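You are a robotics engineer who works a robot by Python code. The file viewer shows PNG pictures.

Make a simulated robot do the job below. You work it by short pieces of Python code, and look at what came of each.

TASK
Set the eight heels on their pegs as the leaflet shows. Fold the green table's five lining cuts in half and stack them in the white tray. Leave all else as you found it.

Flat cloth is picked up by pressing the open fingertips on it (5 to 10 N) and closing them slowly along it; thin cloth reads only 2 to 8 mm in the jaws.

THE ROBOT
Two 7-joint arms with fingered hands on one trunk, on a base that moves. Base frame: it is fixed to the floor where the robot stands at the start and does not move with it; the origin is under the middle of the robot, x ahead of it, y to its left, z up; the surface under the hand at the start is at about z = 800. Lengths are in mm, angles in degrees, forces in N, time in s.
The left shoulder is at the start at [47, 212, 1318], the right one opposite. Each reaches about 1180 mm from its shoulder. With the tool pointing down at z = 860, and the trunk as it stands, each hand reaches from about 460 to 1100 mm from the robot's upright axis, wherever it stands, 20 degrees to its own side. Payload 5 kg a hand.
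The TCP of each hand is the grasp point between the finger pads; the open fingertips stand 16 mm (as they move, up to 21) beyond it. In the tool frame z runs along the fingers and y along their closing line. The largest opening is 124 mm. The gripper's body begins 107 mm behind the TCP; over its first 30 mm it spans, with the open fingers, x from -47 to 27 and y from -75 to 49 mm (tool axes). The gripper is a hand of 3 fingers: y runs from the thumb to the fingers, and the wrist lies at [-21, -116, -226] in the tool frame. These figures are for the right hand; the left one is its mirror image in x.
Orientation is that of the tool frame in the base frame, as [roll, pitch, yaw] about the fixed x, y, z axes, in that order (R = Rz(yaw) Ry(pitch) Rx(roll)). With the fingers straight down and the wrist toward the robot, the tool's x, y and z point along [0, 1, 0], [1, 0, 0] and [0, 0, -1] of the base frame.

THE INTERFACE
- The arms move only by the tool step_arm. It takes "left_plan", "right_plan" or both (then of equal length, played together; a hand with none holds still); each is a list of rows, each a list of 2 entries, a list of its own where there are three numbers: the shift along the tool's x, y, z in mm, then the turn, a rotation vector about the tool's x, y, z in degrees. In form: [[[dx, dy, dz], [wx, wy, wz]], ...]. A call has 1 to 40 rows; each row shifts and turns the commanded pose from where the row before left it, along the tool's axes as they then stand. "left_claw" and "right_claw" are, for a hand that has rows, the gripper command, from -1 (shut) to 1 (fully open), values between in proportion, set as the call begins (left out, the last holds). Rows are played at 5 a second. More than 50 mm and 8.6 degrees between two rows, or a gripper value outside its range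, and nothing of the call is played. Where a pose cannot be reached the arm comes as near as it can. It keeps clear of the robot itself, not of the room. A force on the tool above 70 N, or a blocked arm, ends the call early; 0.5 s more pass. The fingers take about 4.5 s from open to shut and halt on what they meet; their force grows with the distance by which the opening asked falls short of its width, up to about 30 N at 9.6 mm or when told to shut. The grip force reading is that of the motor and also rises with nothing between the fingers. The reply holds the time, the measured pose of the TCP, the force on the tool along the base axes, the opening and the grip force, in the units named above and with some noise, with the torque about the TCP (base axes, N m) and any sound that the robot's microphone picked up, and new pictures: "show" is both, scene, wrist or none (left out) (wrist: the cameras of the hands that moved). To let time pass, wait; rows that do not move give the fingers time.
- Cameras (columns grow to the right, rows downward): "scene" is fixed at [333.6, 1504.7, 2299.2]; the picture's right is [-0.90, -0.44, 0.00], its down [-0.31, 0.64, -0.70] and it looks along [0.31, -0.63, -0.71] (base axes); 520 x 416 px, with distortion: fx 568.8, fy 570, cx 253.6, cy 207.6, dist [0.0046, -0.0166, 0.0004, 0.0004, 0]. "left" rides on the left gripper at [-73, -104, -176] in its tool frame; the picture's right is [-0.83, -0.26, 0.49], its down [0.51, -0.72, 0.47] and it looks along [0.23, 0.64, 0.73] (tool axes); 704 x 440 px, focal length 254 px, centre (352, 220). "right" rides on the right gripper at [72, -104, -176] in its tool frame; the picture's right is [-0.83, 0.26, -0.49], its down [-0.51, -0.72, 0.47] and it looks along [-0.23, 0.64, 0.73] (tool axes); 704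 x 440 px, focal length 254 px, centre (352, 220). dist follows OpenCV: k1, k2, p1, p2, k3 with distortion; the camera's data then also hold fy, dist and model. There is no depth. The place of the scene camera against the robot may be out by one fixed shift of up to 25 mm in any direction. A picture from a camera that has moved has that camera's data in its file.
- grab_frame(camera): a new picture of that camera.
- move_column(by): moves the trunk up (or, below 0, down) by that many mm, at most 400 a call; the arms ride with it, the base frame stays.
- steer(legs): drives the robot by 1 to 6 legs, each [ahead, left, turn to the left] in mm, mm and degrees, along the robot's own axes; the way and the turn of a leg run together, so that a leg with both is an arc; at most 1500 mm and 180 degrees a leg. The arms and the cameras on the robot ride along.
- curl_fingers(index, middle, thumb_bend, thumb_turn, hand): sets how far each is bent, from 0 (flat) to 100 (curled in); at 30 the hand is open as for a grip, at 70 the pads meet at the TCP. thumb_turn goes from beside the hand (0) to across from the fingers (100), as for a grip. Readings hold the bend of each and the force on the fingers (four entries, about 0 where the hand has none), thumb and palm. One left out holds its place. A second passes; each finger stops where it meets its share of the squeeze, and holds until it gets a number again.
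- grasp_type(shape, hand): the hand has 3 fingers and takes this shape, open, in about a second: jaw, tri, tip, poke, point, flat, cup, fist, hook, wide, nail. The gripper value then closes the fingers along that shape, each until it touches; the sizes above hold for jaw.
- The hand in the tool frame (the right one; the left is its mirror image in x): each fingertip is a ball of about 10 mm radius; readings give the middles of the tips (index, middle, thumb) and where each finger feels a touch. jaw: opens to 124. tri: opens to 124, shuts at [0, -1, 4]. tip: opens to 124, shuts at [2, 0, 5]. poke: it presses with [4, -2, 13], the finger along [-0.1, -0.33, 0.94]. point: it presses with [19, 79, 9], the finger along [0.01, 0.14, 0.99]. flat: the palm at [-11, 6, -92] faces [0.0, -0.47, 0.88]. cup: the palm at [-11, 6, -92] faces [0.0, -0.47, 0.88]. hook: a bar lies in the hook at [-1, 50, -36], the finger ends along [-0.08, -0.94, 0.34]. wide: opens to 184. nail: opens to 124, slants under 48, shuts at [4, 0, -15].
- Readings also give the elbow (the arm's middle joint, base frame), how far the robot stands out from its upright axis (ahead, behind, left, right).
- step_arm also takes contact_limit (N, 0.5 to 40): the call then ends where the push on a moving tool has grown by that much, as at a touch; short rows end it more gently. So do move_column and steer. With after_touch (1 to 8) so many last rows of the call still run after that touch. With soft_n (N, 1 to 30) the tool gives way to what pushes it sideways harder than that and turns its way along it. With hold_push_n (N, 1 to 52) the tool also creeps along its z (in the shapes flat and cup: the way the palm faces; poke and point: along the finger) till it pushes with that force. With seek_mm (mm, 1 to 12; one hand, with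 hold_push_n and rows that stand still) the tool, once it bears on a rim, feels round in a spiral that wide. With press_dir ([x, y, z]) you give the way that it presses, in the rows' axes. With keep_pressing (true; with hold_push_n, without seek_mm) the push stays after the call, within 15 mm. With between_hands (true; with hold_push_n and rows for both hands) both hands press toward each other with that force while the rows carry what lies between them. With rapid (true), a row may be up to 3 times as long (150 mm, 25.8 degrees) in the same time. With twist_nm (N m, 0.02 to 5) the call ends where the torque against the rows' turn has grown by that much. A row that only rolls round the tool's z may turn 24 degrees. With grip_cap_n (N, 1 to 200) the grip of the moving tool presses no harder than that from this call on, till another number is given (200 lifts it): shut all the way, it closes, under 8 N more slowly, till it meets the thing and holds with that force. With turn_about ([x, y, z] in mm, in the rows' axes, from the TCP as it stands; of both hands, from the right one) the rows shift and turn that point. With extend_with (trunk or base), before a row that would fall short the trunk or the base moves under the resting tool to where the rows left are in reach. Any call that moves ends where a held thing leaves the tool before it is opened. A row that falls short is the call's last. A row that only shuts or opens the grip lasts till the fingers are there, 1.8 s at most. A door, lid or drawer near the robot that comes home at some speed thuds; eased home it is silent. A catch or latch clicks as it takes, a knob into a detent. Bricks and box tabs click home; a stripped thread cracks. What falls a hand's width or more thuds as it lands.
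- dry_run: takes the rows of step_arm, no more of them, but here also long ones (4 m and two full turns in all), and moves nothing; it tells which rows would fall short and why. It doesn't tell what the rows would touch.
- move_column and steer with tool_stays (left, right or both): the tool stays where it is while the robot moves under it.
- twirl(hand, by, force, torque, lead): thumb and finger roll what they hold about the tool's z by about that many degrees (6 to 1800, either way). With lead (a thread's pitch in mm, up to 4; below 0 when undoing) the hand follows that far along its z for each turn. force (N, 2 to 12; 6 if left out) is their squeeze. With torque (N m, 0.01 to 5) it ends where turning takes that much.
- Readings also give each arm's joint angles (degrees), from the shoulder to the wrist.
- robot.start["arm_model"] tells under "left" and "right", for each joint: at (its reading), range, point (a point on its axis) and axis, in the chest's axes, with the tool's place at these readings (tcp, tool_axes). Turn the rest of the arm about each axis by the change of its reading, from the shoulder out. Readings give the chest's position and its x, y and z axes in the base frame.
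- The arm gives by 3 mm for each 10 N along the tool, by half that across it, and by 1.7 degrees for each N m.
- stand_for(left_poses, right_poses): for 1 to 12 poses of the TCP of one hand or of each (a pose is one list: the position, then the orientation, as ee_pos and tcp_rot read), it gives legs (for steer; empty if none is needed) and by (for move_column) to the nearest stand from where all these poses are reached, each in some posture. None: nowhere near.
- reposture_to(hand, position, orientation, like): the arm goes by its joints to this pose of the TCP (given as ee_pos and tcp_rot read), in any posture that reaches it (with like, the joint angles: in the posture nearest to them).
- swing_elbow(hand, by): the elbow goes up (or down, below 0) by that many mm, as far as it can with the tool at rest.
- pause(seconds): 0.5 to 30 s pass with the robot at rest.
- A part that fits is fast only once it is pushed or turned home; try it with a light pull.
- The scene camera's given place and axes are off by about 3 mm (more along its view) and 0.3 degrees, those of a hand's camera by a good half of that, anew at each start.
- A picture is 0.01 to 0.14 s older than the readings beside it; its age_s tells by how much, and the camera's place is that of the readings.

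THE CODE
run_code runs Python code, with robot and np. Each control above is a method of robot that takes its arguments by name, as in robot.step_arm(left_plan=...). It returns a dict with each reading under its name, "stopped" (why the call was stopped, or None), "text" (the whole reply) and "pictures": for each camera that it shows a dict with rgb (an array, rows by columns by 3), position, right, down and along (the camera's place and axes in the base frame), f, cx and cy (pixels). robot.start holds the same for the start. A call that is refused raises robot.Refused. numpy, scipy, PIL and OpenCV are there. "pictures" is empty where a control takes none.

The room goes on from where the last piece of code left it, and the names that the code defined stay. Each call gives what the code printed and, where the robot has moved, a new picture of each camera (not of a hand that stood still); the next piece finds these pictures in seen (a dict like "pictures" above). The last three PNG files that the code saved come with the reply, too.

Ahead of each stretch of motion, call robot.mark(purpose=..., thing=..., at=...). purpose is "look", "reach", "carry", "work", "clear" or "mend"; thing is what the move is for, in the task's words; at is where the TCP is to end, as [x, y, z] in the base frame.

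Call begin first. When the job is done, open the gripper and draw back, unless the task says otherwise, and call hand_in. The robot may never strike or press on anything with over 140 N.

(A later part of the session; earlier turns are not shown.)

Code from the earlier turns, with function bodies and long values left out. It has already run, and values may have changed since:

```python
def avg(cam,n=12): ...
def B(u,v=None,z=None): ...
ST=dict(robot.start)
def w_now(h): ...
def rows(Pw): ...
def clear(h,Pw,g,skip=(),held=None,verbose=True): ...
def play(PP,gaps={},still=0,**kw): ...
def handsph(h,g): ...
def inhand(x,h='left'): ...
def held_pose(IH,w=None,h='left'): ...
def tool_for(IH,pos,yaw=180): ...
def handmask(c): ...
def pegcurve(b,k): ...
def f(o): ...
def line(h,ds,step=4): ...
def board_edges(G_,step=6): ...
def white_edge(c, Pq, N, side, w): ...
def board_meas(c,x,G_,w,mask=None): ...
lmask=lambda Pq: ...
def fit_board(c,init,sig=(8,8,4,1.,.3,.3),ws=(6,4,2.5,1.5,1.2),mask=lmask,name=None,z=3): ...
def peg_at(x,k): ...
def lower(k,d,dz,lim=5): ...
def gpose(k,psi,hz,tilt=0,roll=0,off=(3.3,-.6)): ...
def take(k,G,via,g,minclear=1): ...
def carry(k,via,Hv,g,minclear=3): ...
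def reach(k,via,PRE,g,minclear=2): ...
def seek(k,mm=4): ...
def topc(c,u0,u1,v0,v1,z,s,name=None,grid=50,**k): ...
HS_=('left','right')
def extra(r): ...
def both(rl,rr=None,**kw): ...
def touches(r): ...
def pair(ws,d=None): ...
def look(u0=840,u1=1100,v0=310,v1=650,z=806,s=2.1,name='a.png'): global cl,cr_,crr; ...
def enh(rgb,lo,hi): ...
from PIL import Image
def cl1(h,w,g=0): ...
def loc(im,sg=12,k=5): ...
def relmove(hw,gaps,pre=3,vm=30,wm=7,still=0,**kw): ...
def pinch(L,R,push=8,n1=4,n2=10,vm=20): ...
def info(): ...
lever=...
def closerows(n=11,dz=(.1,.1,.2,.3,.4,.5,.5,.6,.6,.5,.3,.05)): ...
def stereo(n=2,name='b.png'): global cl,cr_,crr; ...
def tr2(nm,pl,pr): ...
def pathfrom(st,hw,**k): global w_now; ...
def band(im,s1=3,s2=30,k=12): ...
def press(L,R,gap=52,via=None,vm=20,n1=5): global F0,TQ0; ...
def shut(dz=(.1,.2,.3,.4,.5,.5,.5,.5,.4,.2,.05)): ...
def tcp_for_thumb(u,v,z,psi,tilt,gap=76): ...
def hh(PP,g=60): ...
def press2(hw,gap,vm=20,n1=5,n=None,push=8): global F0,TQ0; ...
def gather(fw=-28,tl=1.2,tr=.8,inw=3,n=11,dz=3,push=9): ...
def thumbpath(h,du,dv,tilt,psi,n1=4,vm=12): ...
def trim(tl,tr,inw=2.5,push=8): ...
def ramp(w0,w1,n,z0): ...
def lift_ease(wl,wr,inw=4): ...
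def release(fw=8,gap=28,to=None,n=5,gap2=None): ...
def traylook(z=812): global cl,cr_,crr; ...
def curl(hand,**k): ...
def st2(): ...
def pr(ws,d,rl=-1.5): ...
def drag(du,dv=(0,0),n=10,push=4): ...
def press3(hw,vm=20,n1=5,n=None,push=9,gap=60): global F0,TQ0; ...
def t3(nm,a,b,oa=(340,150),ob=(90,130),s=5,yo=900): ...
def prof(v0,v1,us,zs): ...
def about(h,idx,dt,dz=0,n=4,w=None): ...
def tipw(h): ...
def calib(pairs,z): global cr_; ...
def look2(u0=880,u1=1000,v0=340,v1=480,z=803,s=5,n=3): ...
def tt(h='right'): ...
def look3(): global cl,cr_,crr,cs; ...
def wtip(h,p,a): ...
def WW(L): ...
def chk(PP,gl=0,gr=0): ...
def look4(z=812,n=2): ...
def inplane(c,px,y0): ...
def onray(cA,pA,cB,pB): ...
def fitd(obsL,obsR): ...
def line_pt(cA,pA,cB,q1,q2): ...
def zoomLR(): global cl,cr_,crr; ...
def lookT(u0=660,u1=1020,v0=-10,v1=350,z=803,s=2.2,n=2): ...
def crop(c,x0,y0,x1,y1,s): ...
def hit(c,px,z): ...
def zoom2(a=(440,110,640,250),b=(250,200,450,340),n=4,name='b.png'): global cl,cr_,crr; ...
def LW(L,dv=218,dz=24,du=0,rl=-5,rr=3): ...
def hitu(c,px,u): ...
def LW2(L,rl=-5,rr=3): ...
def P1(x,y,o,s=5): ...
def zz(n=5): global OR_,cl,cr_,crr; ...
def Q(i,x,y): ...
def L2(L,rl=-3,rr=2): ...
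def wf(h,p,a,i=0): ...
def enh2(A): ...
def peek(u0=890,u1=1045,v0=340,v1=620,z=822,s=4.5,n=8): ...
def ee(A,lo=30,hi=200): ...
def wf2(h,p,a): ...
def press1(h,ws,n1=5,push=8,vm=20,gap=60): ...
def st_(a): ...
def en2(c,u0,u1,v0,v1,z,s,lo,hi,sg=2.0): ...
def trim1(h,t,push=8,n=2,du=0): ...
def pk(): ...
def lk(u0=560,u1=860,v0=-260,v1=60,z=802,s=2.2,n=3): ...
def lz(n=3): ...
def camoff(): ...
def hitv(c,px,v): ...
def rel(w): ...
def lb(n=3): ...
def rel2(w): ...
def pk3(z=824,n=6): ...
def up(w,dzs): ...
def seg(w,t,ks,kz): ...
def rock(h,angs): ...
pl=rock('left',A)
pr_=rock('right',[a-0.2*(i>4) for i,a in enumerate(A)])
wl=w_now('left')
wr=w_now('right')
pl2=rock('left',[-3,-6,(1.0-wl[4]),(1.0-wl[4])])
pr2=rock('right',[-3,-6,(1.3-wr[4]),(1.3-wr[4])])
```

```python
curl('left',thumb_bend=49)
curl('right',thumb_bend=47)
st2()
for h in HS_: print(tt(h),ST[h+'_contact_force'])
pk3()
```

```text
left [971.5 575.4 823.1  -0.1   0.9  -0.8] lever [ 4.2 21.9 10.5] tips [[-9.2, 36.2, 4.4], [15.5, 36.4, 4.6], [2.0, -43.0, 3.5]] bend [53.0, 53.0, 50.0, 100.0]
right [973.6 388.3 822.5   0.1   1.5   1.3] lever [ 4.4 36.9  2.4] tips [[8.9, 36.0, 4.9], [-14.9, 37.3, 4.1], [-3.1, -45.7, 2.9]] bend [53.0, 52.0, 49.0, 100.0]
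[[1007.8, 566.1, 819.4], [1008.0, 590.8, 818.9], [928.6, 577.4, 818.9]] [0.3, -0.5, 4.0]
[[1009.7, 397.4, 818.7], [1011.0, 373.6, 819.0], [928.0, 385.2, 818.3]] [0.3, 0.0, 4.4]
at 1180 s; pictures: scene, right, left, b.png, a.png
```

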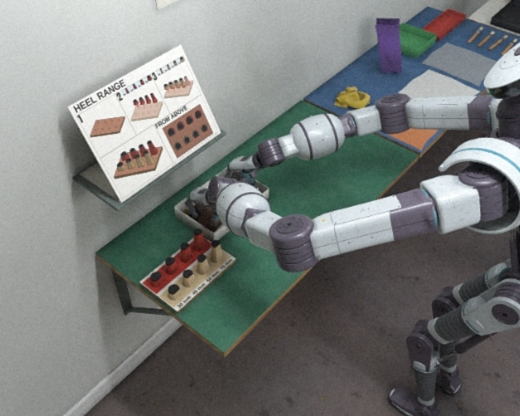

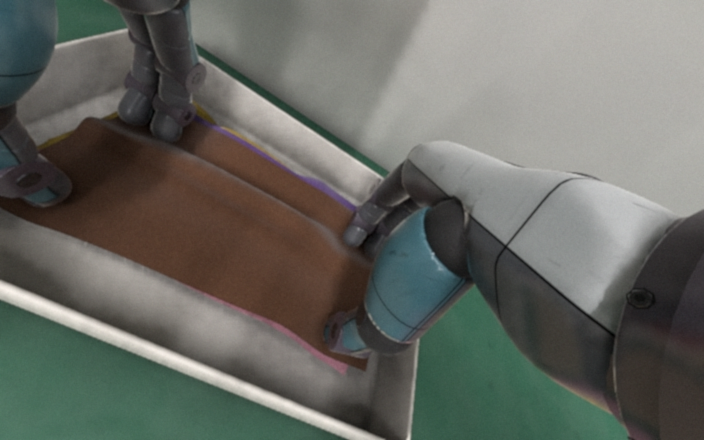

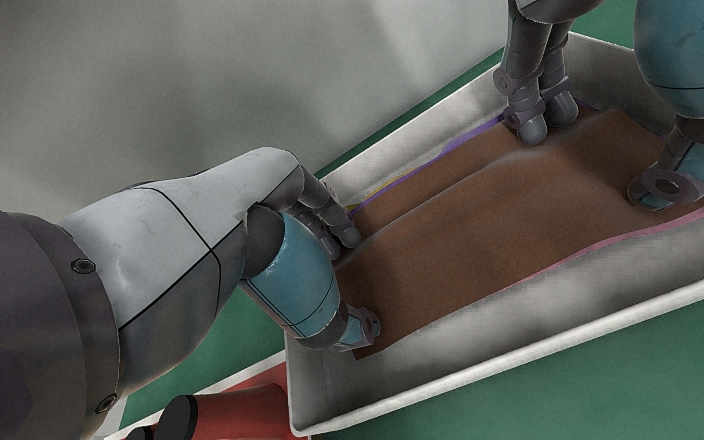

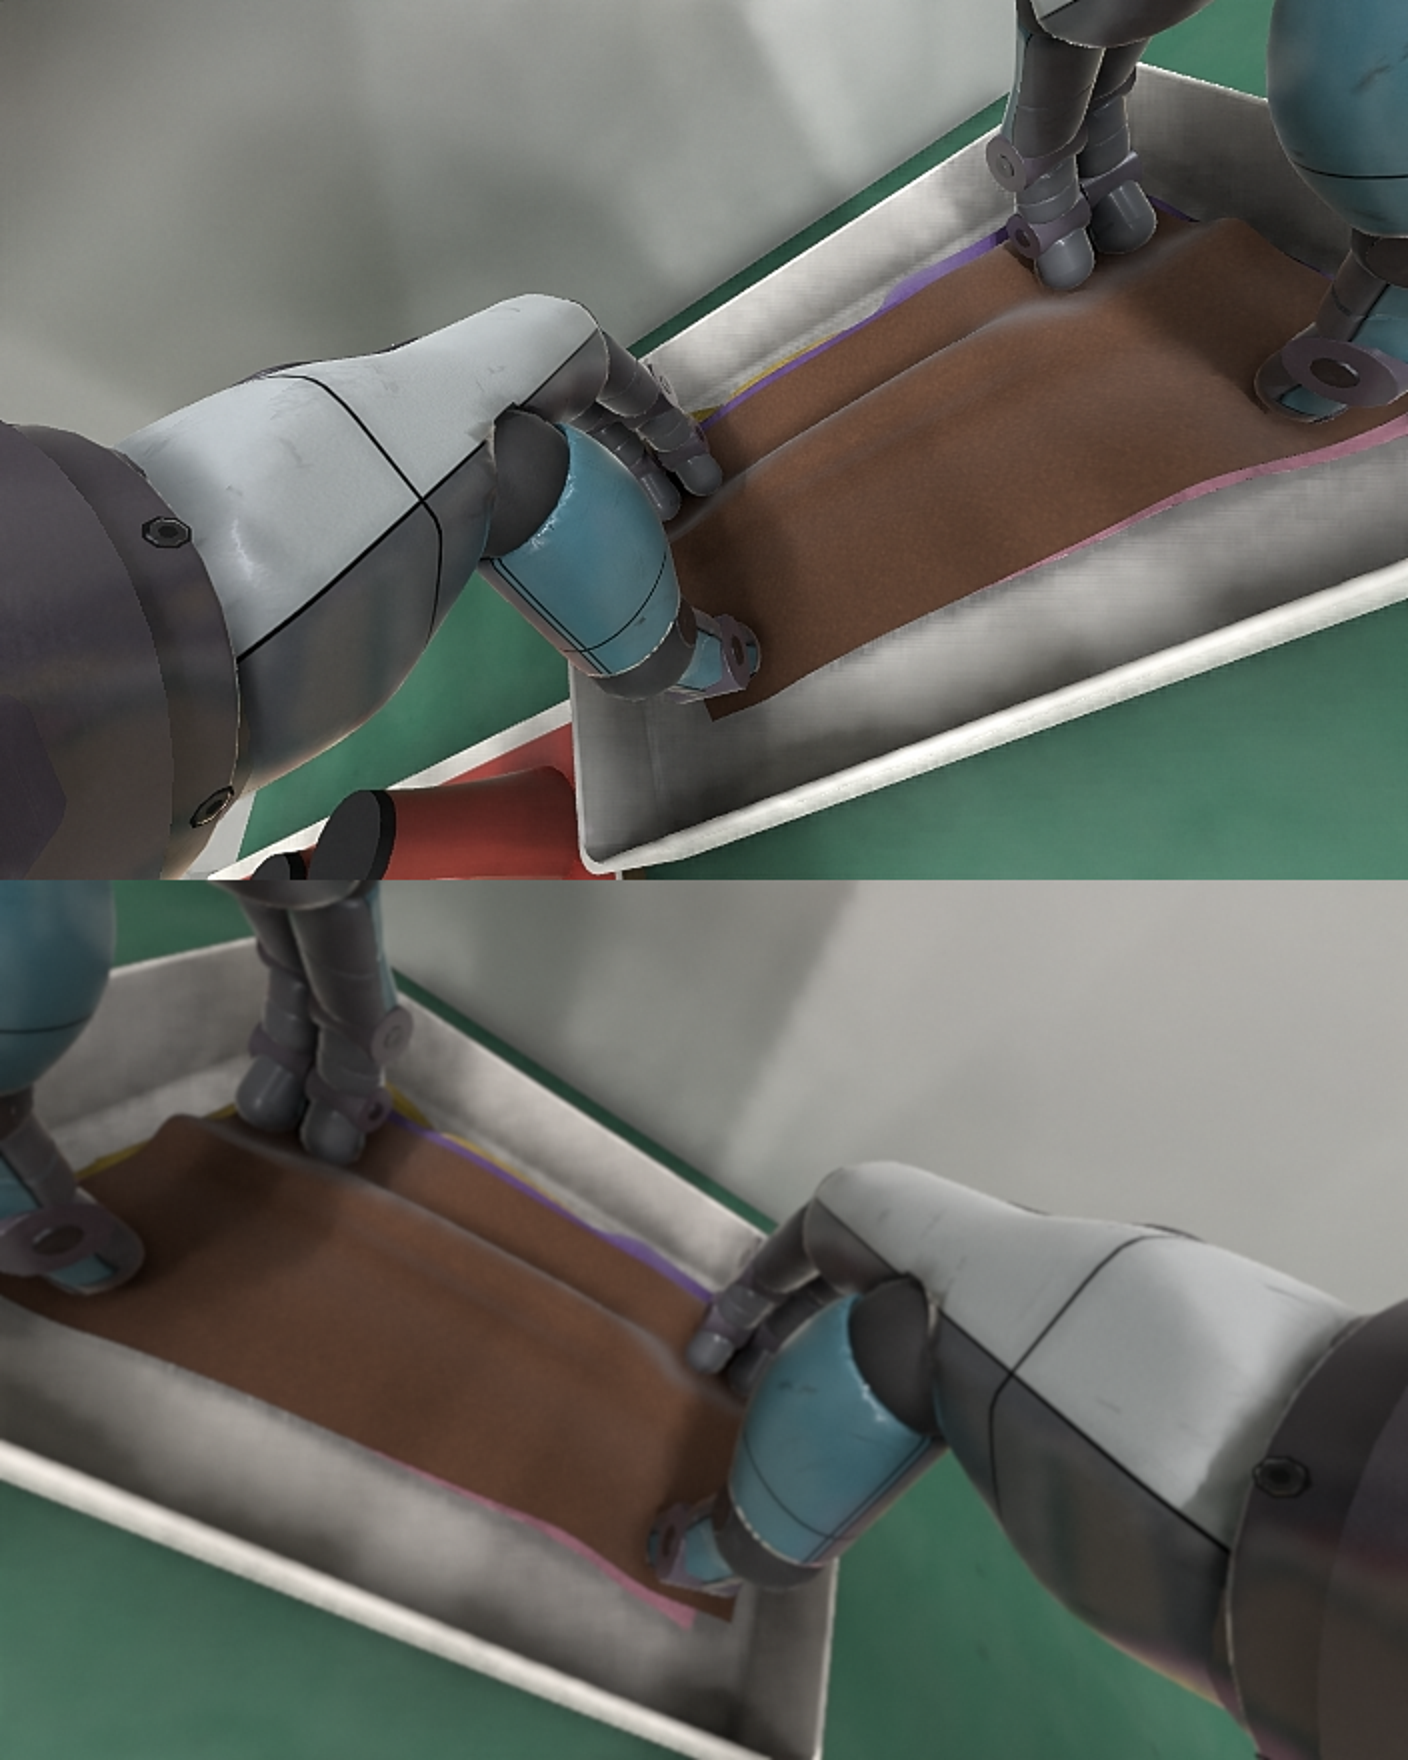

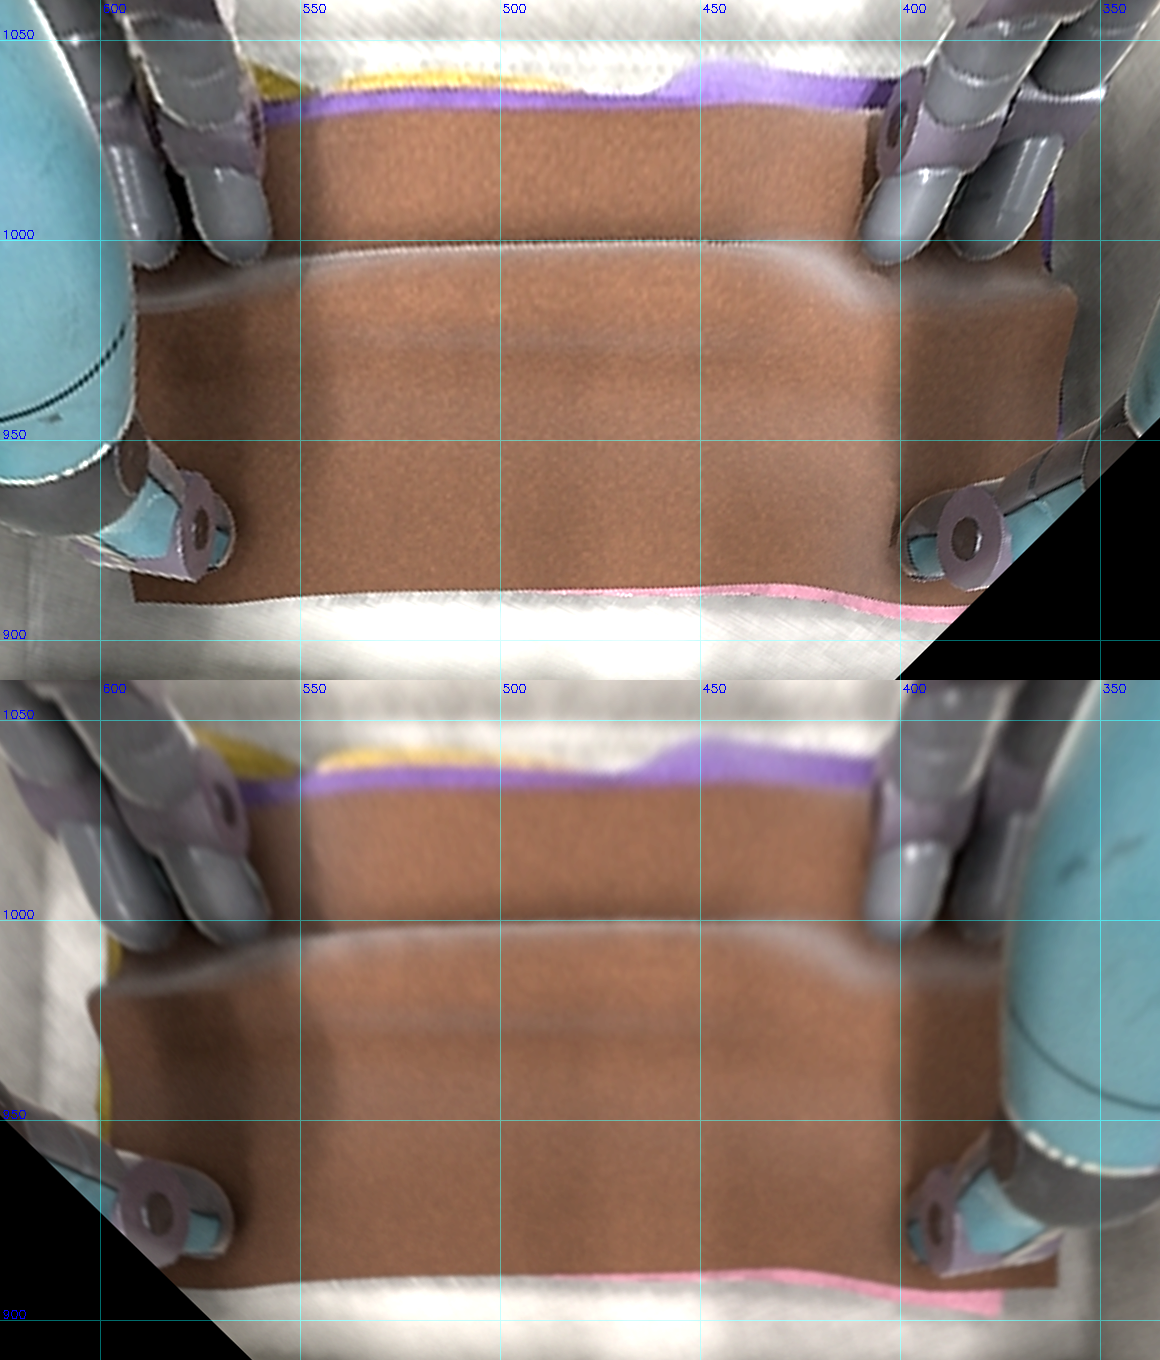

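```python
wl=w_now('left');wr=w_now('right')
robot.mark(purpose='clear',thing='brown lining cut',at=B([wl[0],wl[1],wl[2]+45]).tolist())
dz=[3,8,16,28,45]
r=both(up(wl,dz),up(wr,dz)); print(r['stopped'])
st2()
pk3()
```

```text
STOPPED: stopped in row 3 (left hand): the held thing left the tool; the commanded pose is now the measured one
t 1181.1 left [971.6 575.9 833.6  -0.    0.6  -0.8] F [ 0.3 -0.3  0.1] gap 65.2 grip 0.0 ff [0.0, 0.1, 0.0, 0.0, 0.0, 0.0] q [ 89.  52. -93.  76.  57. -38.  42.] el [ 469.  753. 1213.]
t 1181.1 right [973.3 388.4 832.8   0.1   1.2   1.4] F [-0.1  0.2 -0.2] gap 67.6 grip 0.1 ff [0.0, 0.1, 0.1, 0.1, 0.1, 0.1] q [ 86.   1. -87.  59.  34. -63.  71.] el [ 601.    7. 1140.]
['stopped in row 3 (left hand): the held thing left the tool; the commanded pose is now the measured one']
stopped in row 3 (left hand): the held thing left the tool; the commanded pose is now the measured one
left [971.6 575.9 833.6  -0.    0.6  -0.8] lever [   0.3 -114.3  177.1] tips [[-9.2, 36.2, 4.4], [15.5, 36.4, 4.6], [2.0, -43.0, 3.5]] bend [53.0, 53.0, 50.0, 100.0]
right [973.3 388.4 832.8   0.1   1.2   1.4] lever [  -0.2 -195.   156.4] tips [[8.9, 36.0, 4.9], [-15.0, 36.7, 5.1], [-3.1, -45.7, 2.9]] bend [53.0, 52.0, 49.0, 100.0]
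at 1181 s; pictures: scene, right, left, b.png, a.png
```

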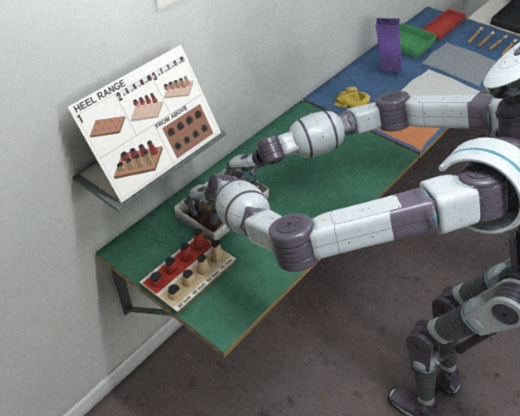

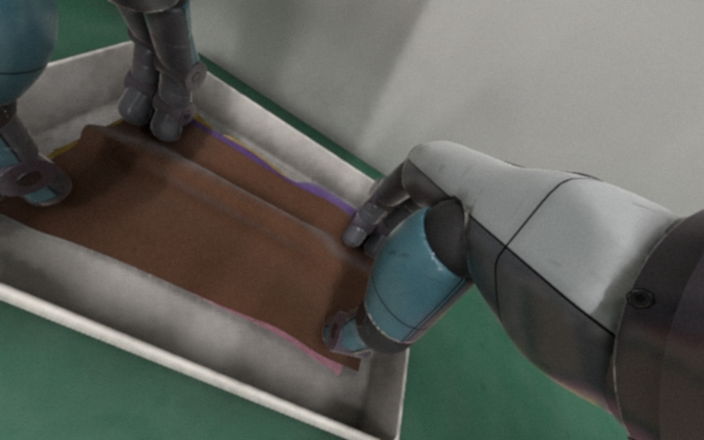

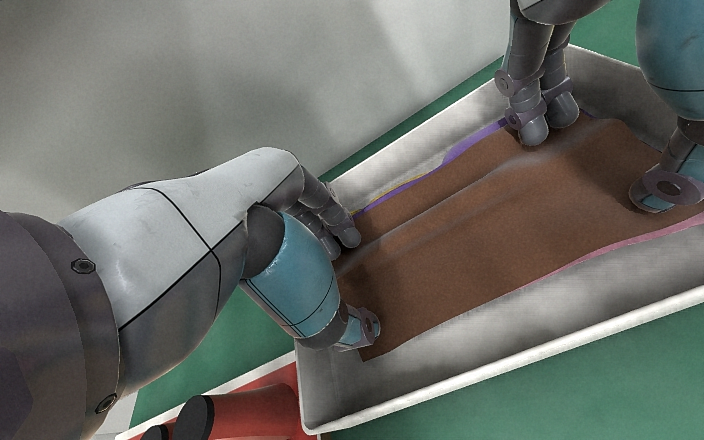

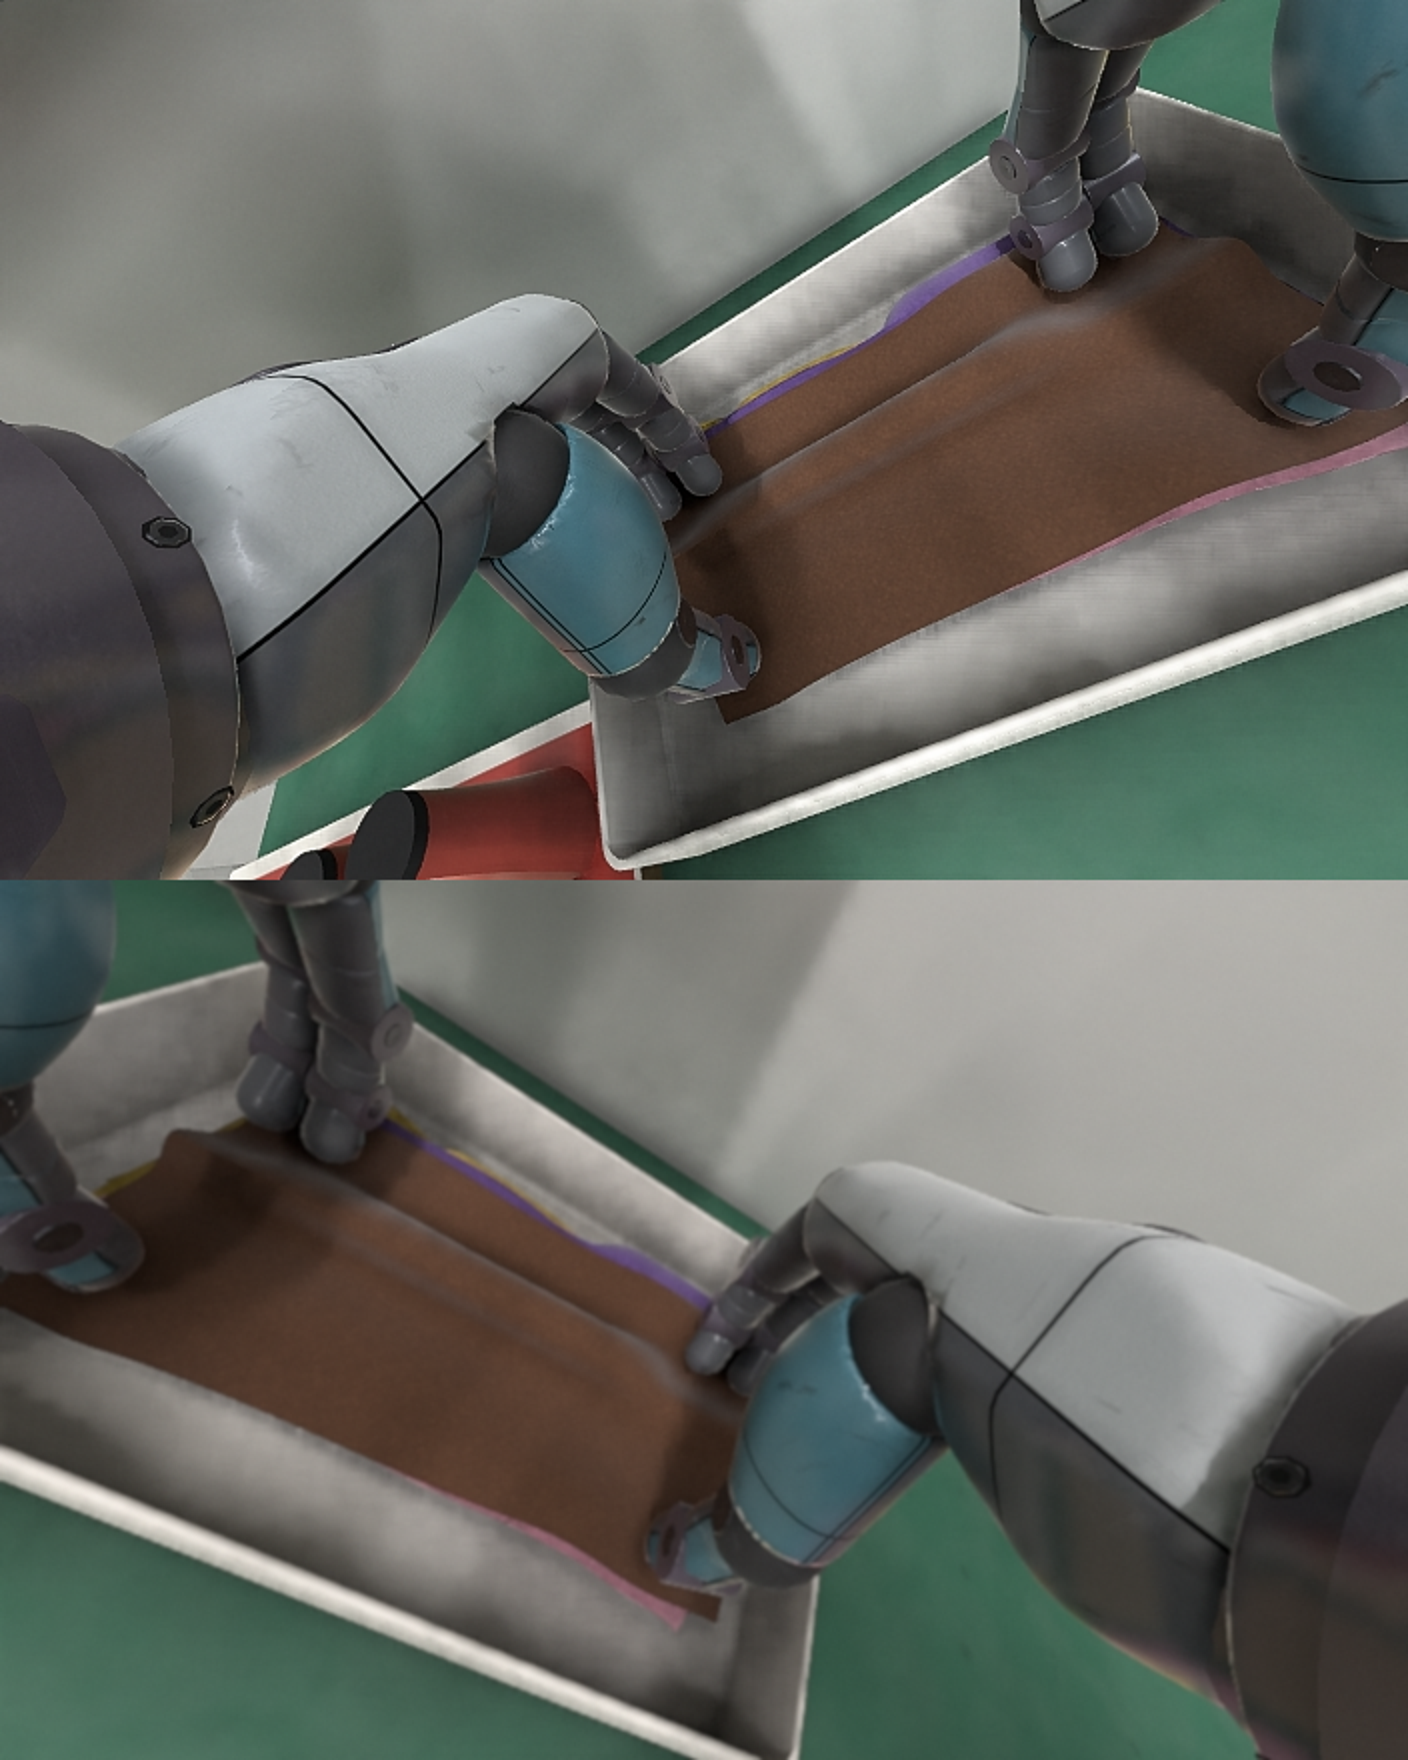

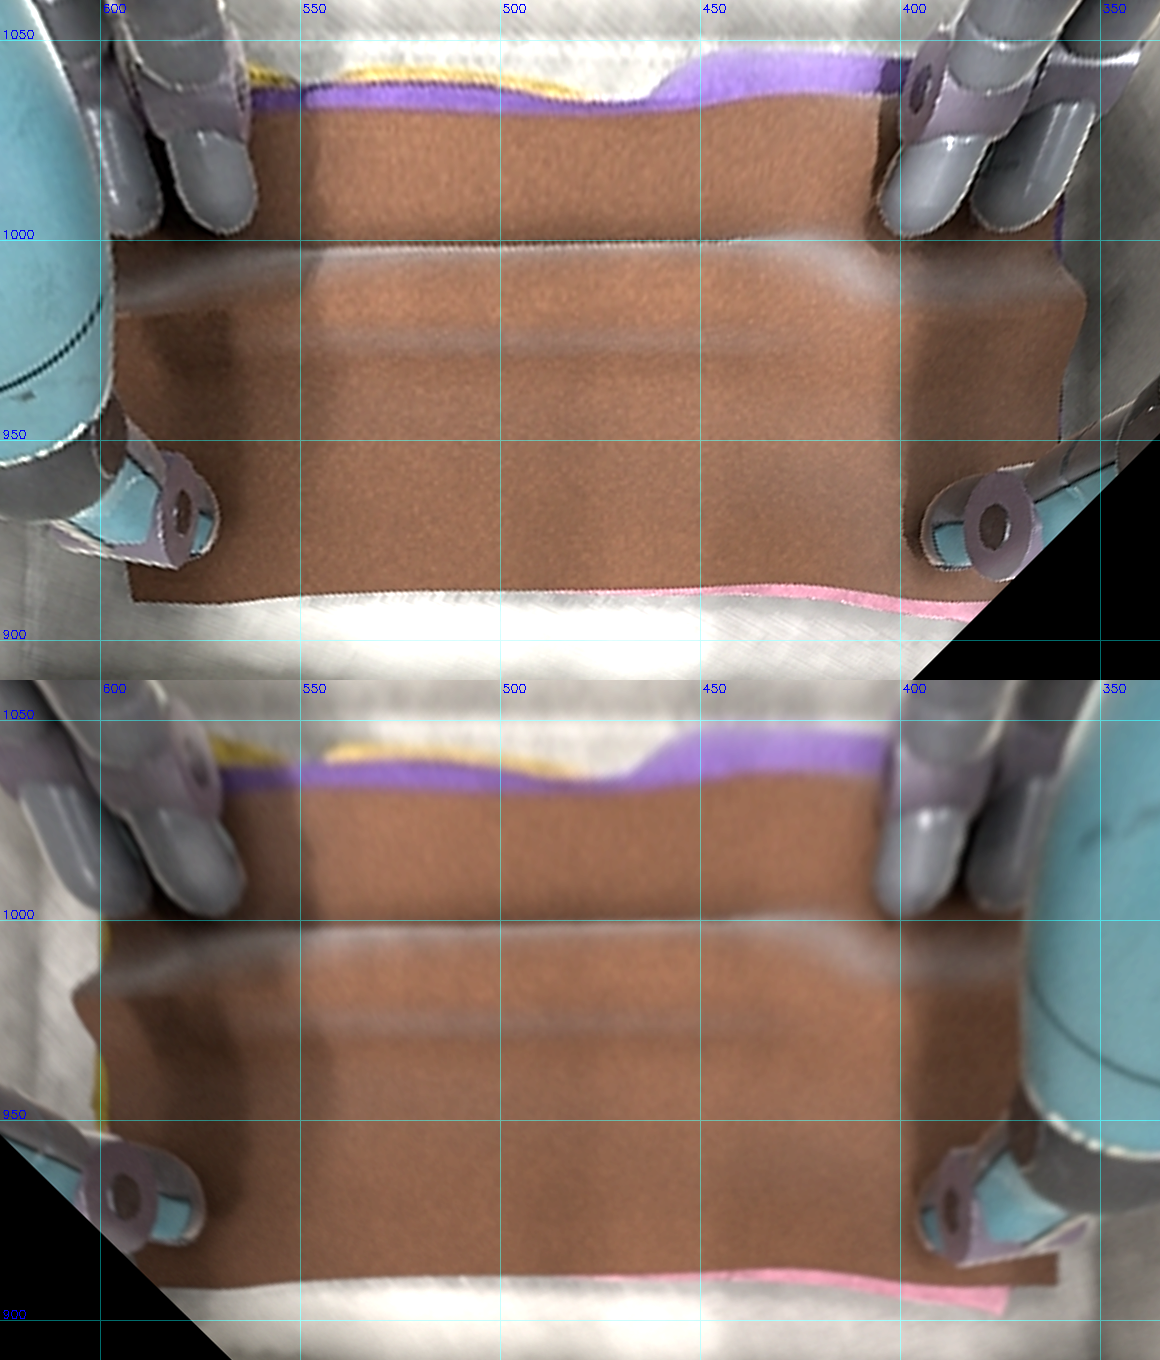

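```python
wl=w_now('left');wr=w_now('right')
def bez(w,pts,n):
    P=np.array([w]+[np.array(p,float) for p in pts]);out=[w]
    from math import comb
    m=len(P)-1
    ss=np.linspace(0,1,n+1)[1:]
    ss=0.5*ss+0.5*(3*ss**2-2*ss**3)
    for s in ss:
        out.append(sum(comb(m,i)*s**i*(1-s)**(m-i)*P[i] for i in range(m+1)))
    return np.array(out)
PL=bez(wl,[[972,576,905,0,1,0],[940,570,900,0,2,0],[830,555,950,0,4,0],[700,545,990,0,5,0]],14)
PRr=bez(wr,[[973,388,905,0,1,0],[940,380,900,0,2,0],[830,340,950,0,4,0],[700,290,990,0,5,0]],14)
print(PL.round(0));print(PRr.round(0))
print(robot.dry_run(left_plan=rows(PL),right_plan=rows(PRr))['text'][:500])
```

```text
[[972. 576. 834.  -0.   1.  -1.]
 [971. 576. 845.  -0.   1.  -1.]
 [970. 576. 858.  -0.   1.  -1.]
 [966. 575. 871.  -0.   1.  -0.]
 [958. 574. 883.  -0.   1.  -0.]
 [947. 572. 894.  -0.   2.  -0.]
 [930. 570. 904.  -0.   2.  -0.]
 [907. 567. 915.  -0.   2.  -0.]
 [880. 563. 927.  -0.   3.  -0.]
 [849. 559. 938.  -0.   3.  -0.]
 [816. 556. 951.  -0.   4.  -0.]
 [782. 552. 963.  -0.   4.  -0.]
 [750. 549. 974.  -0.   5.  -0.]
 [722. 547. 983.  -0.   5.  -0.]
 [700. 545. 990.   0.   5.   0.]]
[[973. 388. 833.   0.   1.   1.]
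 [973. 388. 844.   0.   1.   1.]
 [971. 388. 857.   0.   1.   1.]
 [967. 386. 870.   0.   1.   1.]
 [959. 384. 882.   0.   1.   0.]
 [947. 380. 894.   0.   2.   0.]
 [930. 375. 904.   0.   2.   0.]
 [908. 367. 915.   0.   2.   0.]
 [881. 357. 927.   0.   3.   0.]
 [849. 346. 938.   0.   3.   0.]
 [816. 334. 951.   0.   4.   0.]
 [782. 321. 963.   0.   4.   0.]
 [750. 309. 974.   0.   5.   0.]
 [722. 298. 983.   0.   5.   0.]
 [700. 290. 990.   0.   5.   0.]]
every row is in reach
left fingertips at the last pose, as now bent (base frame): [[847.0, 336.0, 988.0], [853.0, 360.0, 988.0], [773.0, 366.0, 982.0]]
right fingertips at the last pose, as now bent (base frame): [[788.0, 106.0, 988.0], [783.0, 83.0, 989.0], [706.0, 115.0, 983.0]]
at 1181 s; pictures: scene
```

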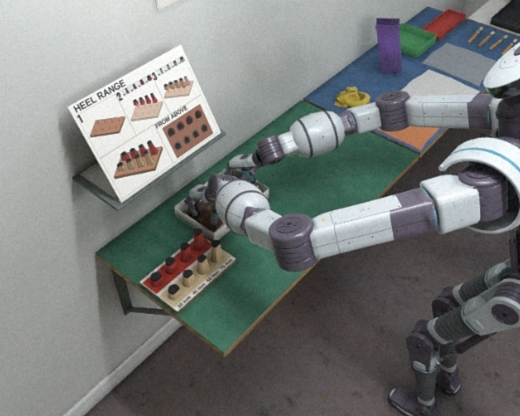

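```python
PP={'left':PL,'right':PRr}
print(chk(PP,124,124))
for h in HS_:
    b=clear(h,PP[h],124)
    print(h,sorted([(round(v[0],1),k,v[1:]) for k,v in b.items()],key=lambda x:x[0])[:6])
```

```text
every row is in reach
left fingertips at the last pose, as now bent (base frame): [[847.0, 336.0, 988.0], [853.0, 360.0, 988.0], [773.0, 366.0, 982.0]]
right fingertips at the last pose, as now bent (base frame): [[788.0, 106.0, 988.0], [783.0, 83.0, 989.0], [706.0, 115.0, 983.0]]
left 14 rows; ik err 0.0; q [ 93.  82. -90. 130.  40. -55.  65.] hand-tray 6@0; hand-table 17@0;
right 14 rows; ik err 0.0; q [ 89.  22. -87. 121.  31. -99.  92.] hand-tray 5@0; hand-table 15@0;
hh (np.float64(23.5), 3) min 4.9
(True, np.float64(4.948636015393868), np.float64(23.5))
left 14 rows; ik err 0.0; q [ 93.  82. -90. 130.  40. -55.  65.] hand-tray 6@0; hand-table 17@0;
left [(np.float64(6.4), ('hand', 'tray'), (0,)), (np.float64(16.8), ('hand', 'table'), (0,)), (np.float64(63.5), ('hand', 'board'), (0,)), (np.float64(66.8), ('arm', 'shelf'), (3,)), (np.float64(70.8), ('hand', 'r75'), (0,)), (np.float64(80.1), ('hand', 'shelf'), (5,))]
right 14 rows; ik err 0.0; q [ 89.  22. -87. 121.  31. -99.  92.] hand-tray 5@0; hand-table 15@0;
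right [(np.float64(4.9), ('hand', 'tray'), (0,)), (np.float64(15.3), ('hand', 'table'), (0,)), (np.float64(92.0), ('hand', 'wall'), (0,)), (np.float64(105.1), ('arm', 'shelf'), (3,)), (np.float64(114.3), ('hand', 'shelf'), (5,)), (np.float64(155.9), ('arm', 'tray'), (0,))]
at 1181 s; pictures: scene
```

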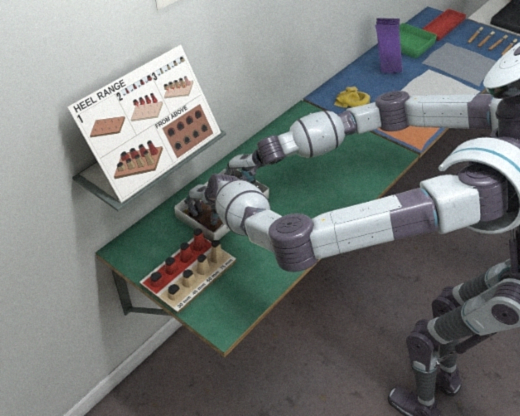

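```python
PL=bez(wl,[[972,576,905,0,1,0],[940,570,900,0,2,0],[830,555,950,0,8,0],[710,545,985,0,15,0]],14)
PRr=bez(wr,[[973,388,905,0,1,0],[940,380,900,0,2,0],[830,340,950,0,8,0],[710,290,985,0,15,0]],14)
PP={'left':PL,'right':PRr}
ok,m,d=chk(PP,124,124)
if ok and m>3 and d>15:
    robot.mark(purpose='clear',thing='stack of lining cuts in the white tray',at=B(PL[-1][:3]).tolist())
    r=play(PP,{'left':124,'right':124}); print(r['stopped'])
    look3()
```

```text
every row is in reach
left fingertips at the last pose, as now bent (base frame): [[857.0, 333.0, 989.0], [863.0, 357.0, 989.0], [785.0, 363.0, 970.0]]
right fingertips at the last pose, as now bent (base frame): [[797.0, 104.0, 990.0], [792.0, 80.0, 990.0], [717.0, 112.0, 971.0]]
left 14 rows; ik err 0.0; q [ 87.  84. -89. 132.  22. -51.  76.] hand-tray 6@0; hand-table 17@0;
right 14 rows; ik err 0.0; q [  89.   22.  -91.  123.   18. -100.   94.] hand-tray 5@0; hand-table 15@0;
hh (np.float64(23.5), 3) min 4.9
t 1185.1 left [710.7 544.7 985.2   0.2  14.8   0.2] F [ 0.1 -0.5  0.1] gap 118.3 grip 0.1 ff [0.0, 0.0, 0.0, 0.0, 0.0, 0.0] q [ 86.  84. -89. 132.  22. -51.  75.] el [ 243.  873. 1287.]
t 1185.1 right [709.4 289.8 985.4   0.2  14.9   0. ] F [ 0.  -0.2  0.1] gap 123.0 grip 0.1 ff [0.0, 0.0, 0.0, 0.0, 0.1, 0.1] q [  89.   22.  -92.  123.   18. -100.   94.] el [ 587. -172. 1167.]
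["left joints allow a turn about the tool's z of: [30.0, -110.0]", "right joints allow a turn about the tool's z of: [20.0, -270.0]"]
None
at 1185 s; pictures: scene, right, left, b.png, a.png
```

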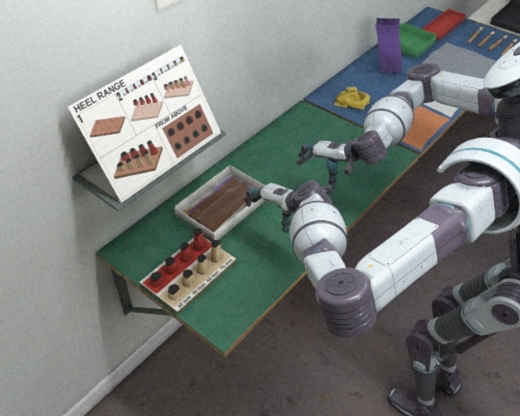

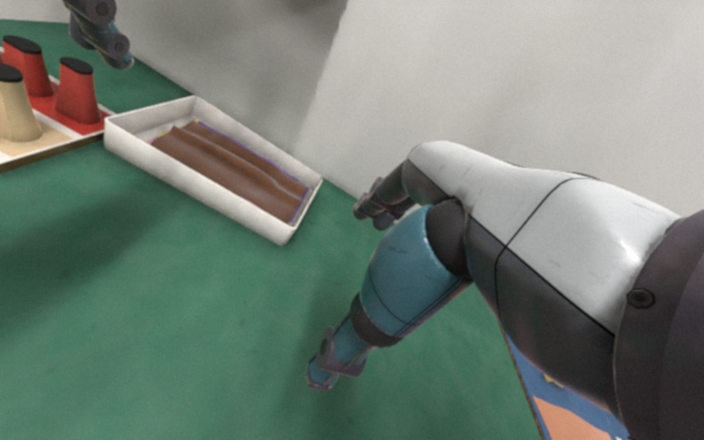

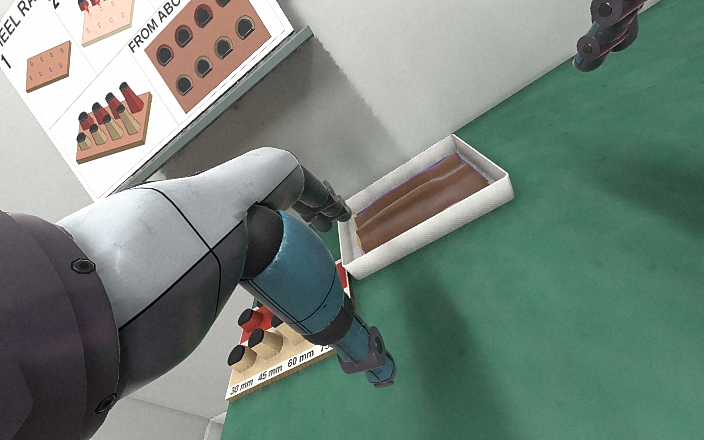

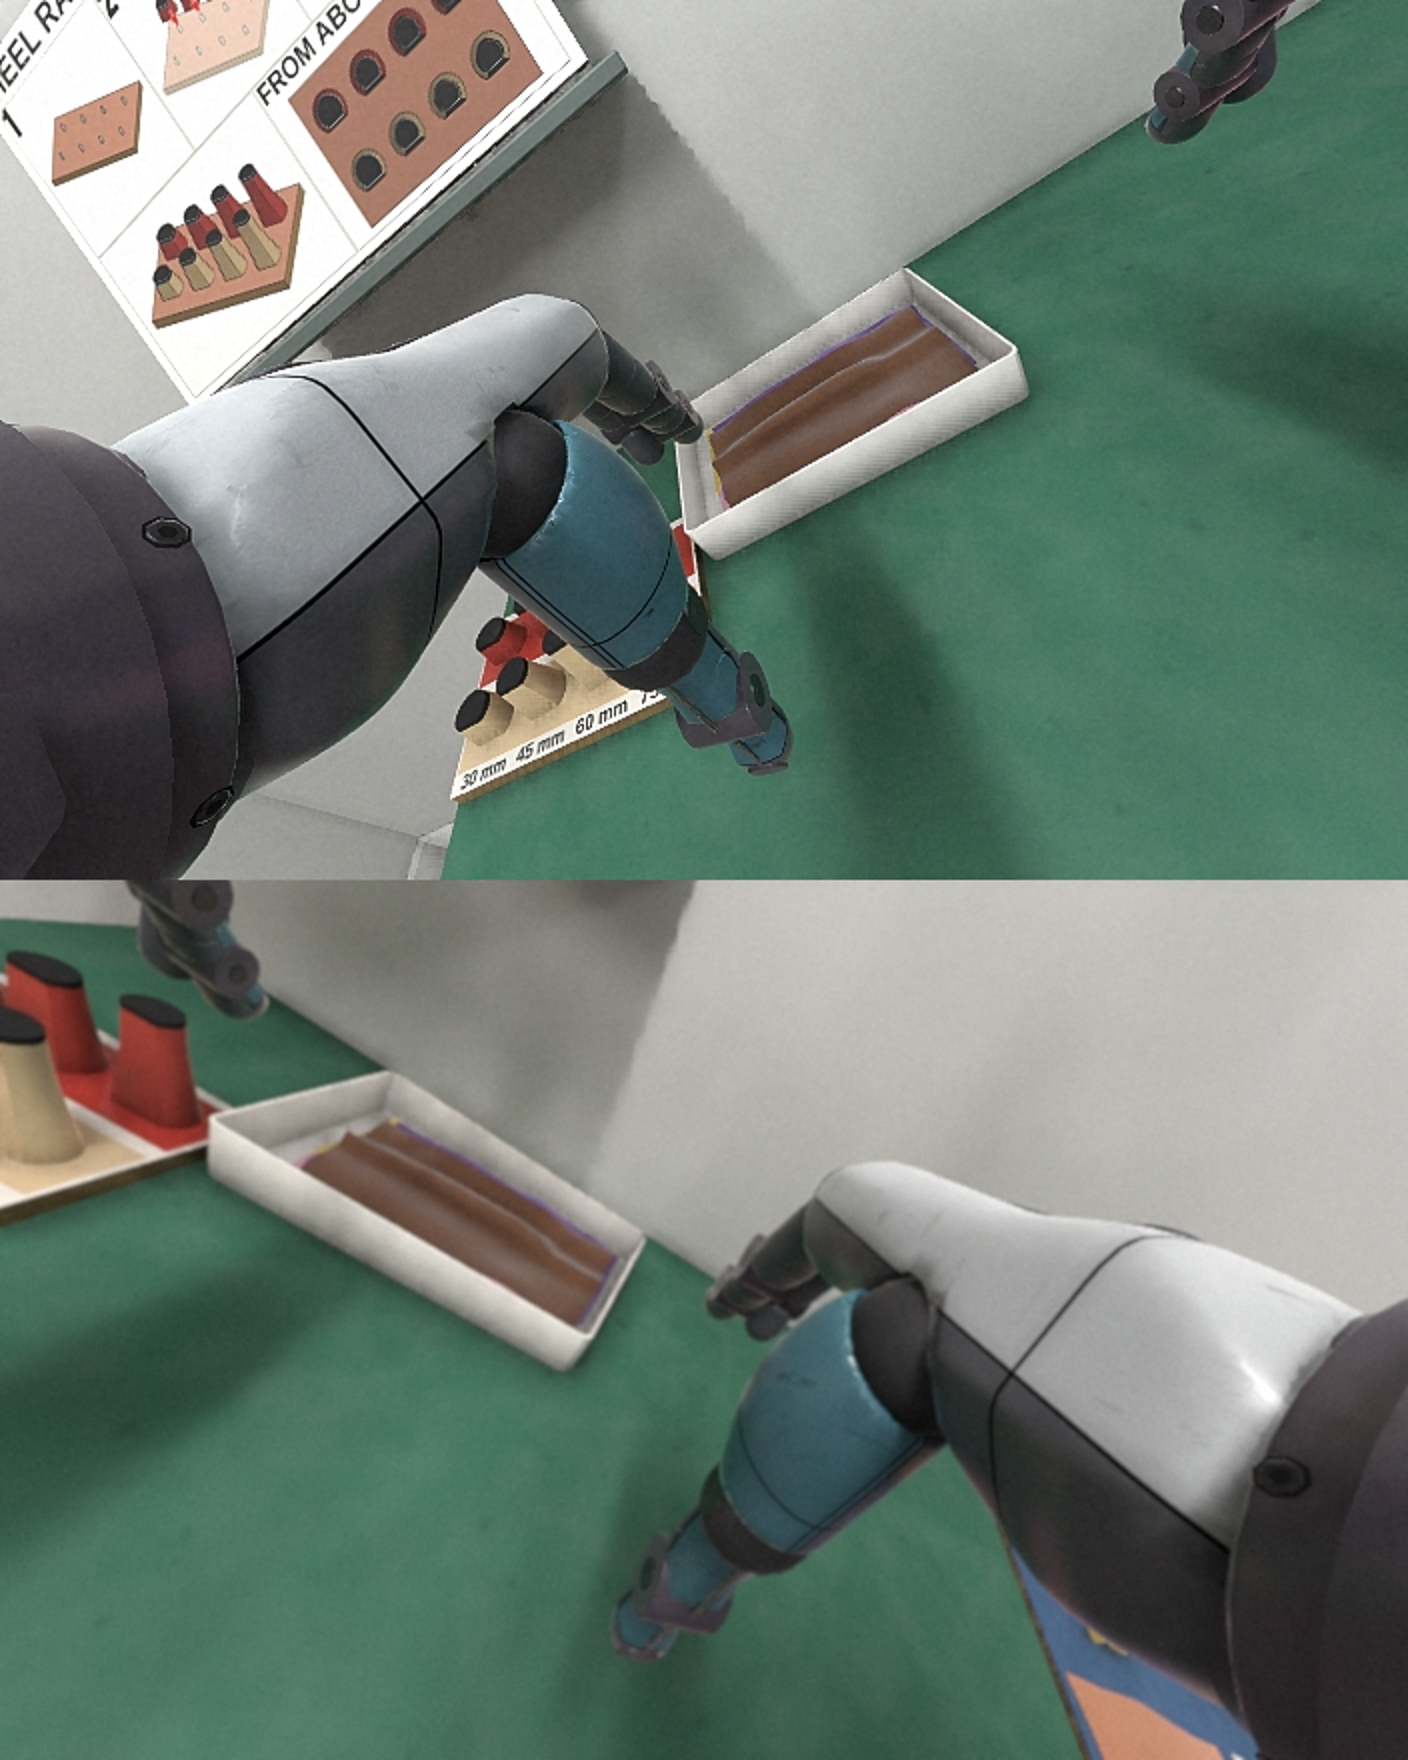

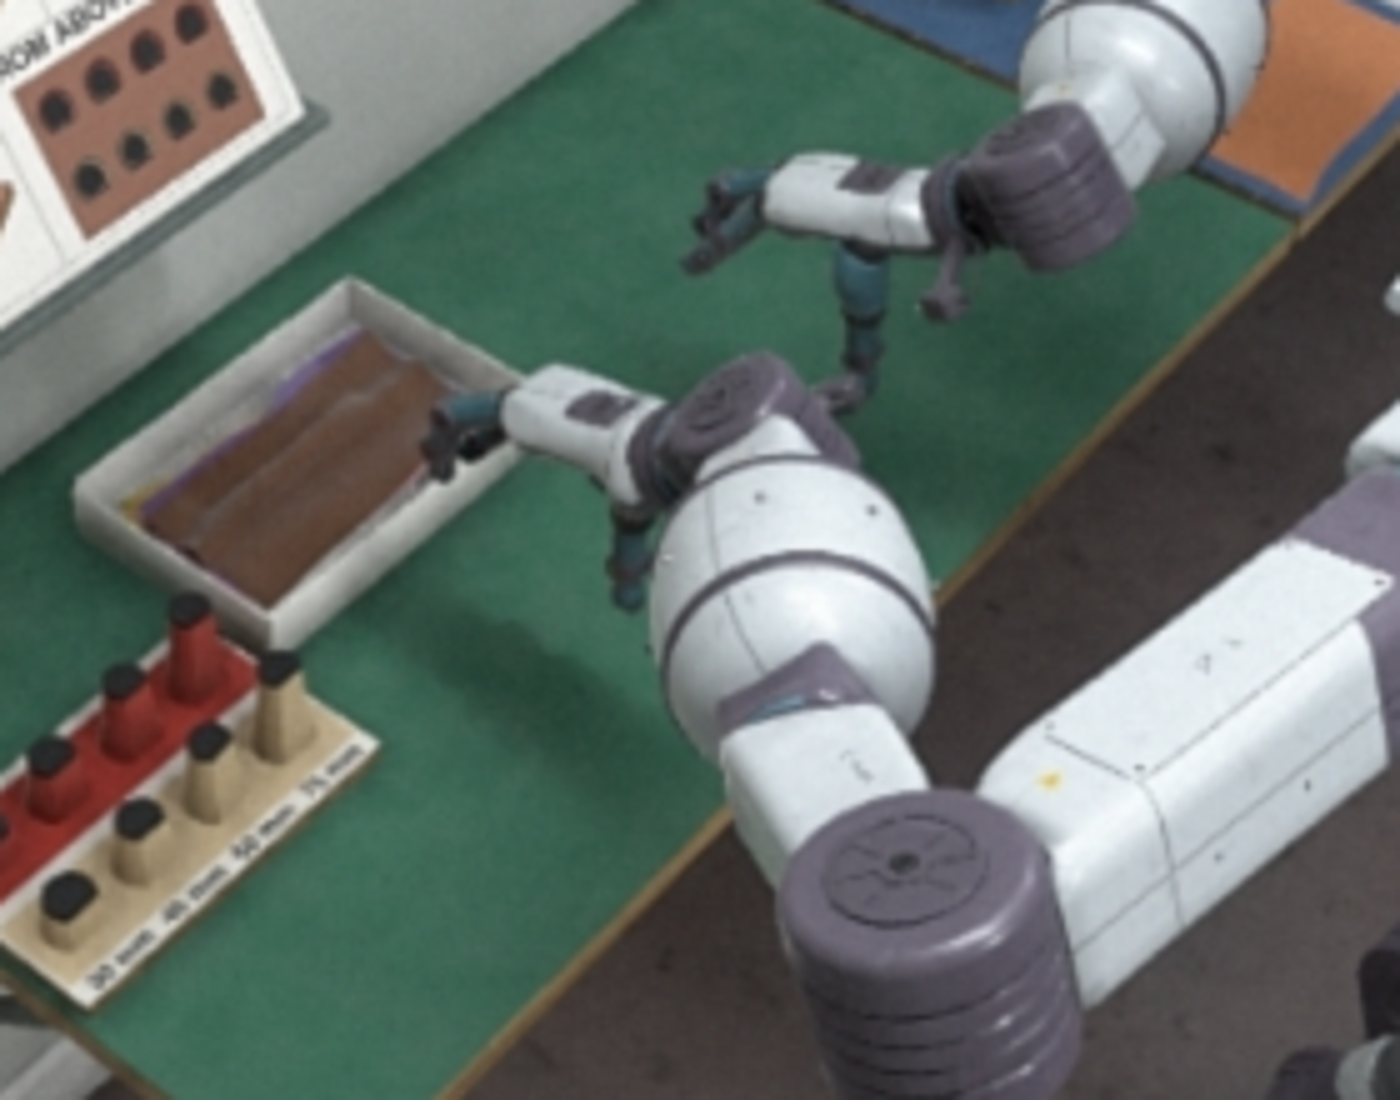

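```python
s0=robot.start['pictures']['scene']['rgb'].astype(np.uint8)
s1=np.clip(avg('scene',8)['rgb'],0,255).astype(np.uint8)
def z(a,box,k): 
    x0,y0,x1,y1=box; return np.array(Image.fromarray(a[y0:y1,x0:x1]).resize(((x1-x0)*k,(y1-y0)*k),Image.BICUBIC))
Image.fromarray(np.vstack([z(s0,(50,0,520,370),2),z(s1,(50,0,520,370),2)])).save('a.png')
Image.fromarray(np.hstack([z(s0,(300,0,520,170),4),z(s1,(300,0,520,170),4)])).save('b.png')
Image.fromarray(np.hstack([z(s0,(125,155,285,325),5),z(s1,(125,155,285,325),5)])).save('c.png')
print(ST['left_gripper_opening'] if 'left_gripper_opening' in ST else [k for k in ST if 'left' in k])
```

```text
['left_ee_pos', 'left_tcp_rot', 'left_contact_force', 'left_torque', 'left_finger_gap', 'left_gripper_force', 'left_shape', 'left_bend', 'left_finger forces', 'left_fingertips', 'left_joint angles', 'left_elbow', 'trunk travel left (down, up)', "left joints allow a turn about the tool's z of", 'left_mean force', 'left_touch', 'stopped in row 8 (left hand)', 'stopped in row 6 (left hand)', 'stopped in row 7 (left hand)', 'stopped in row 4 (left hand)', 'the left tool went since the first touch', 'stopped in row 10 (left hand)', 'stopped in row 3 (left hand)']
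at 1185 s; pictures: a.png, b.png, c.png
```

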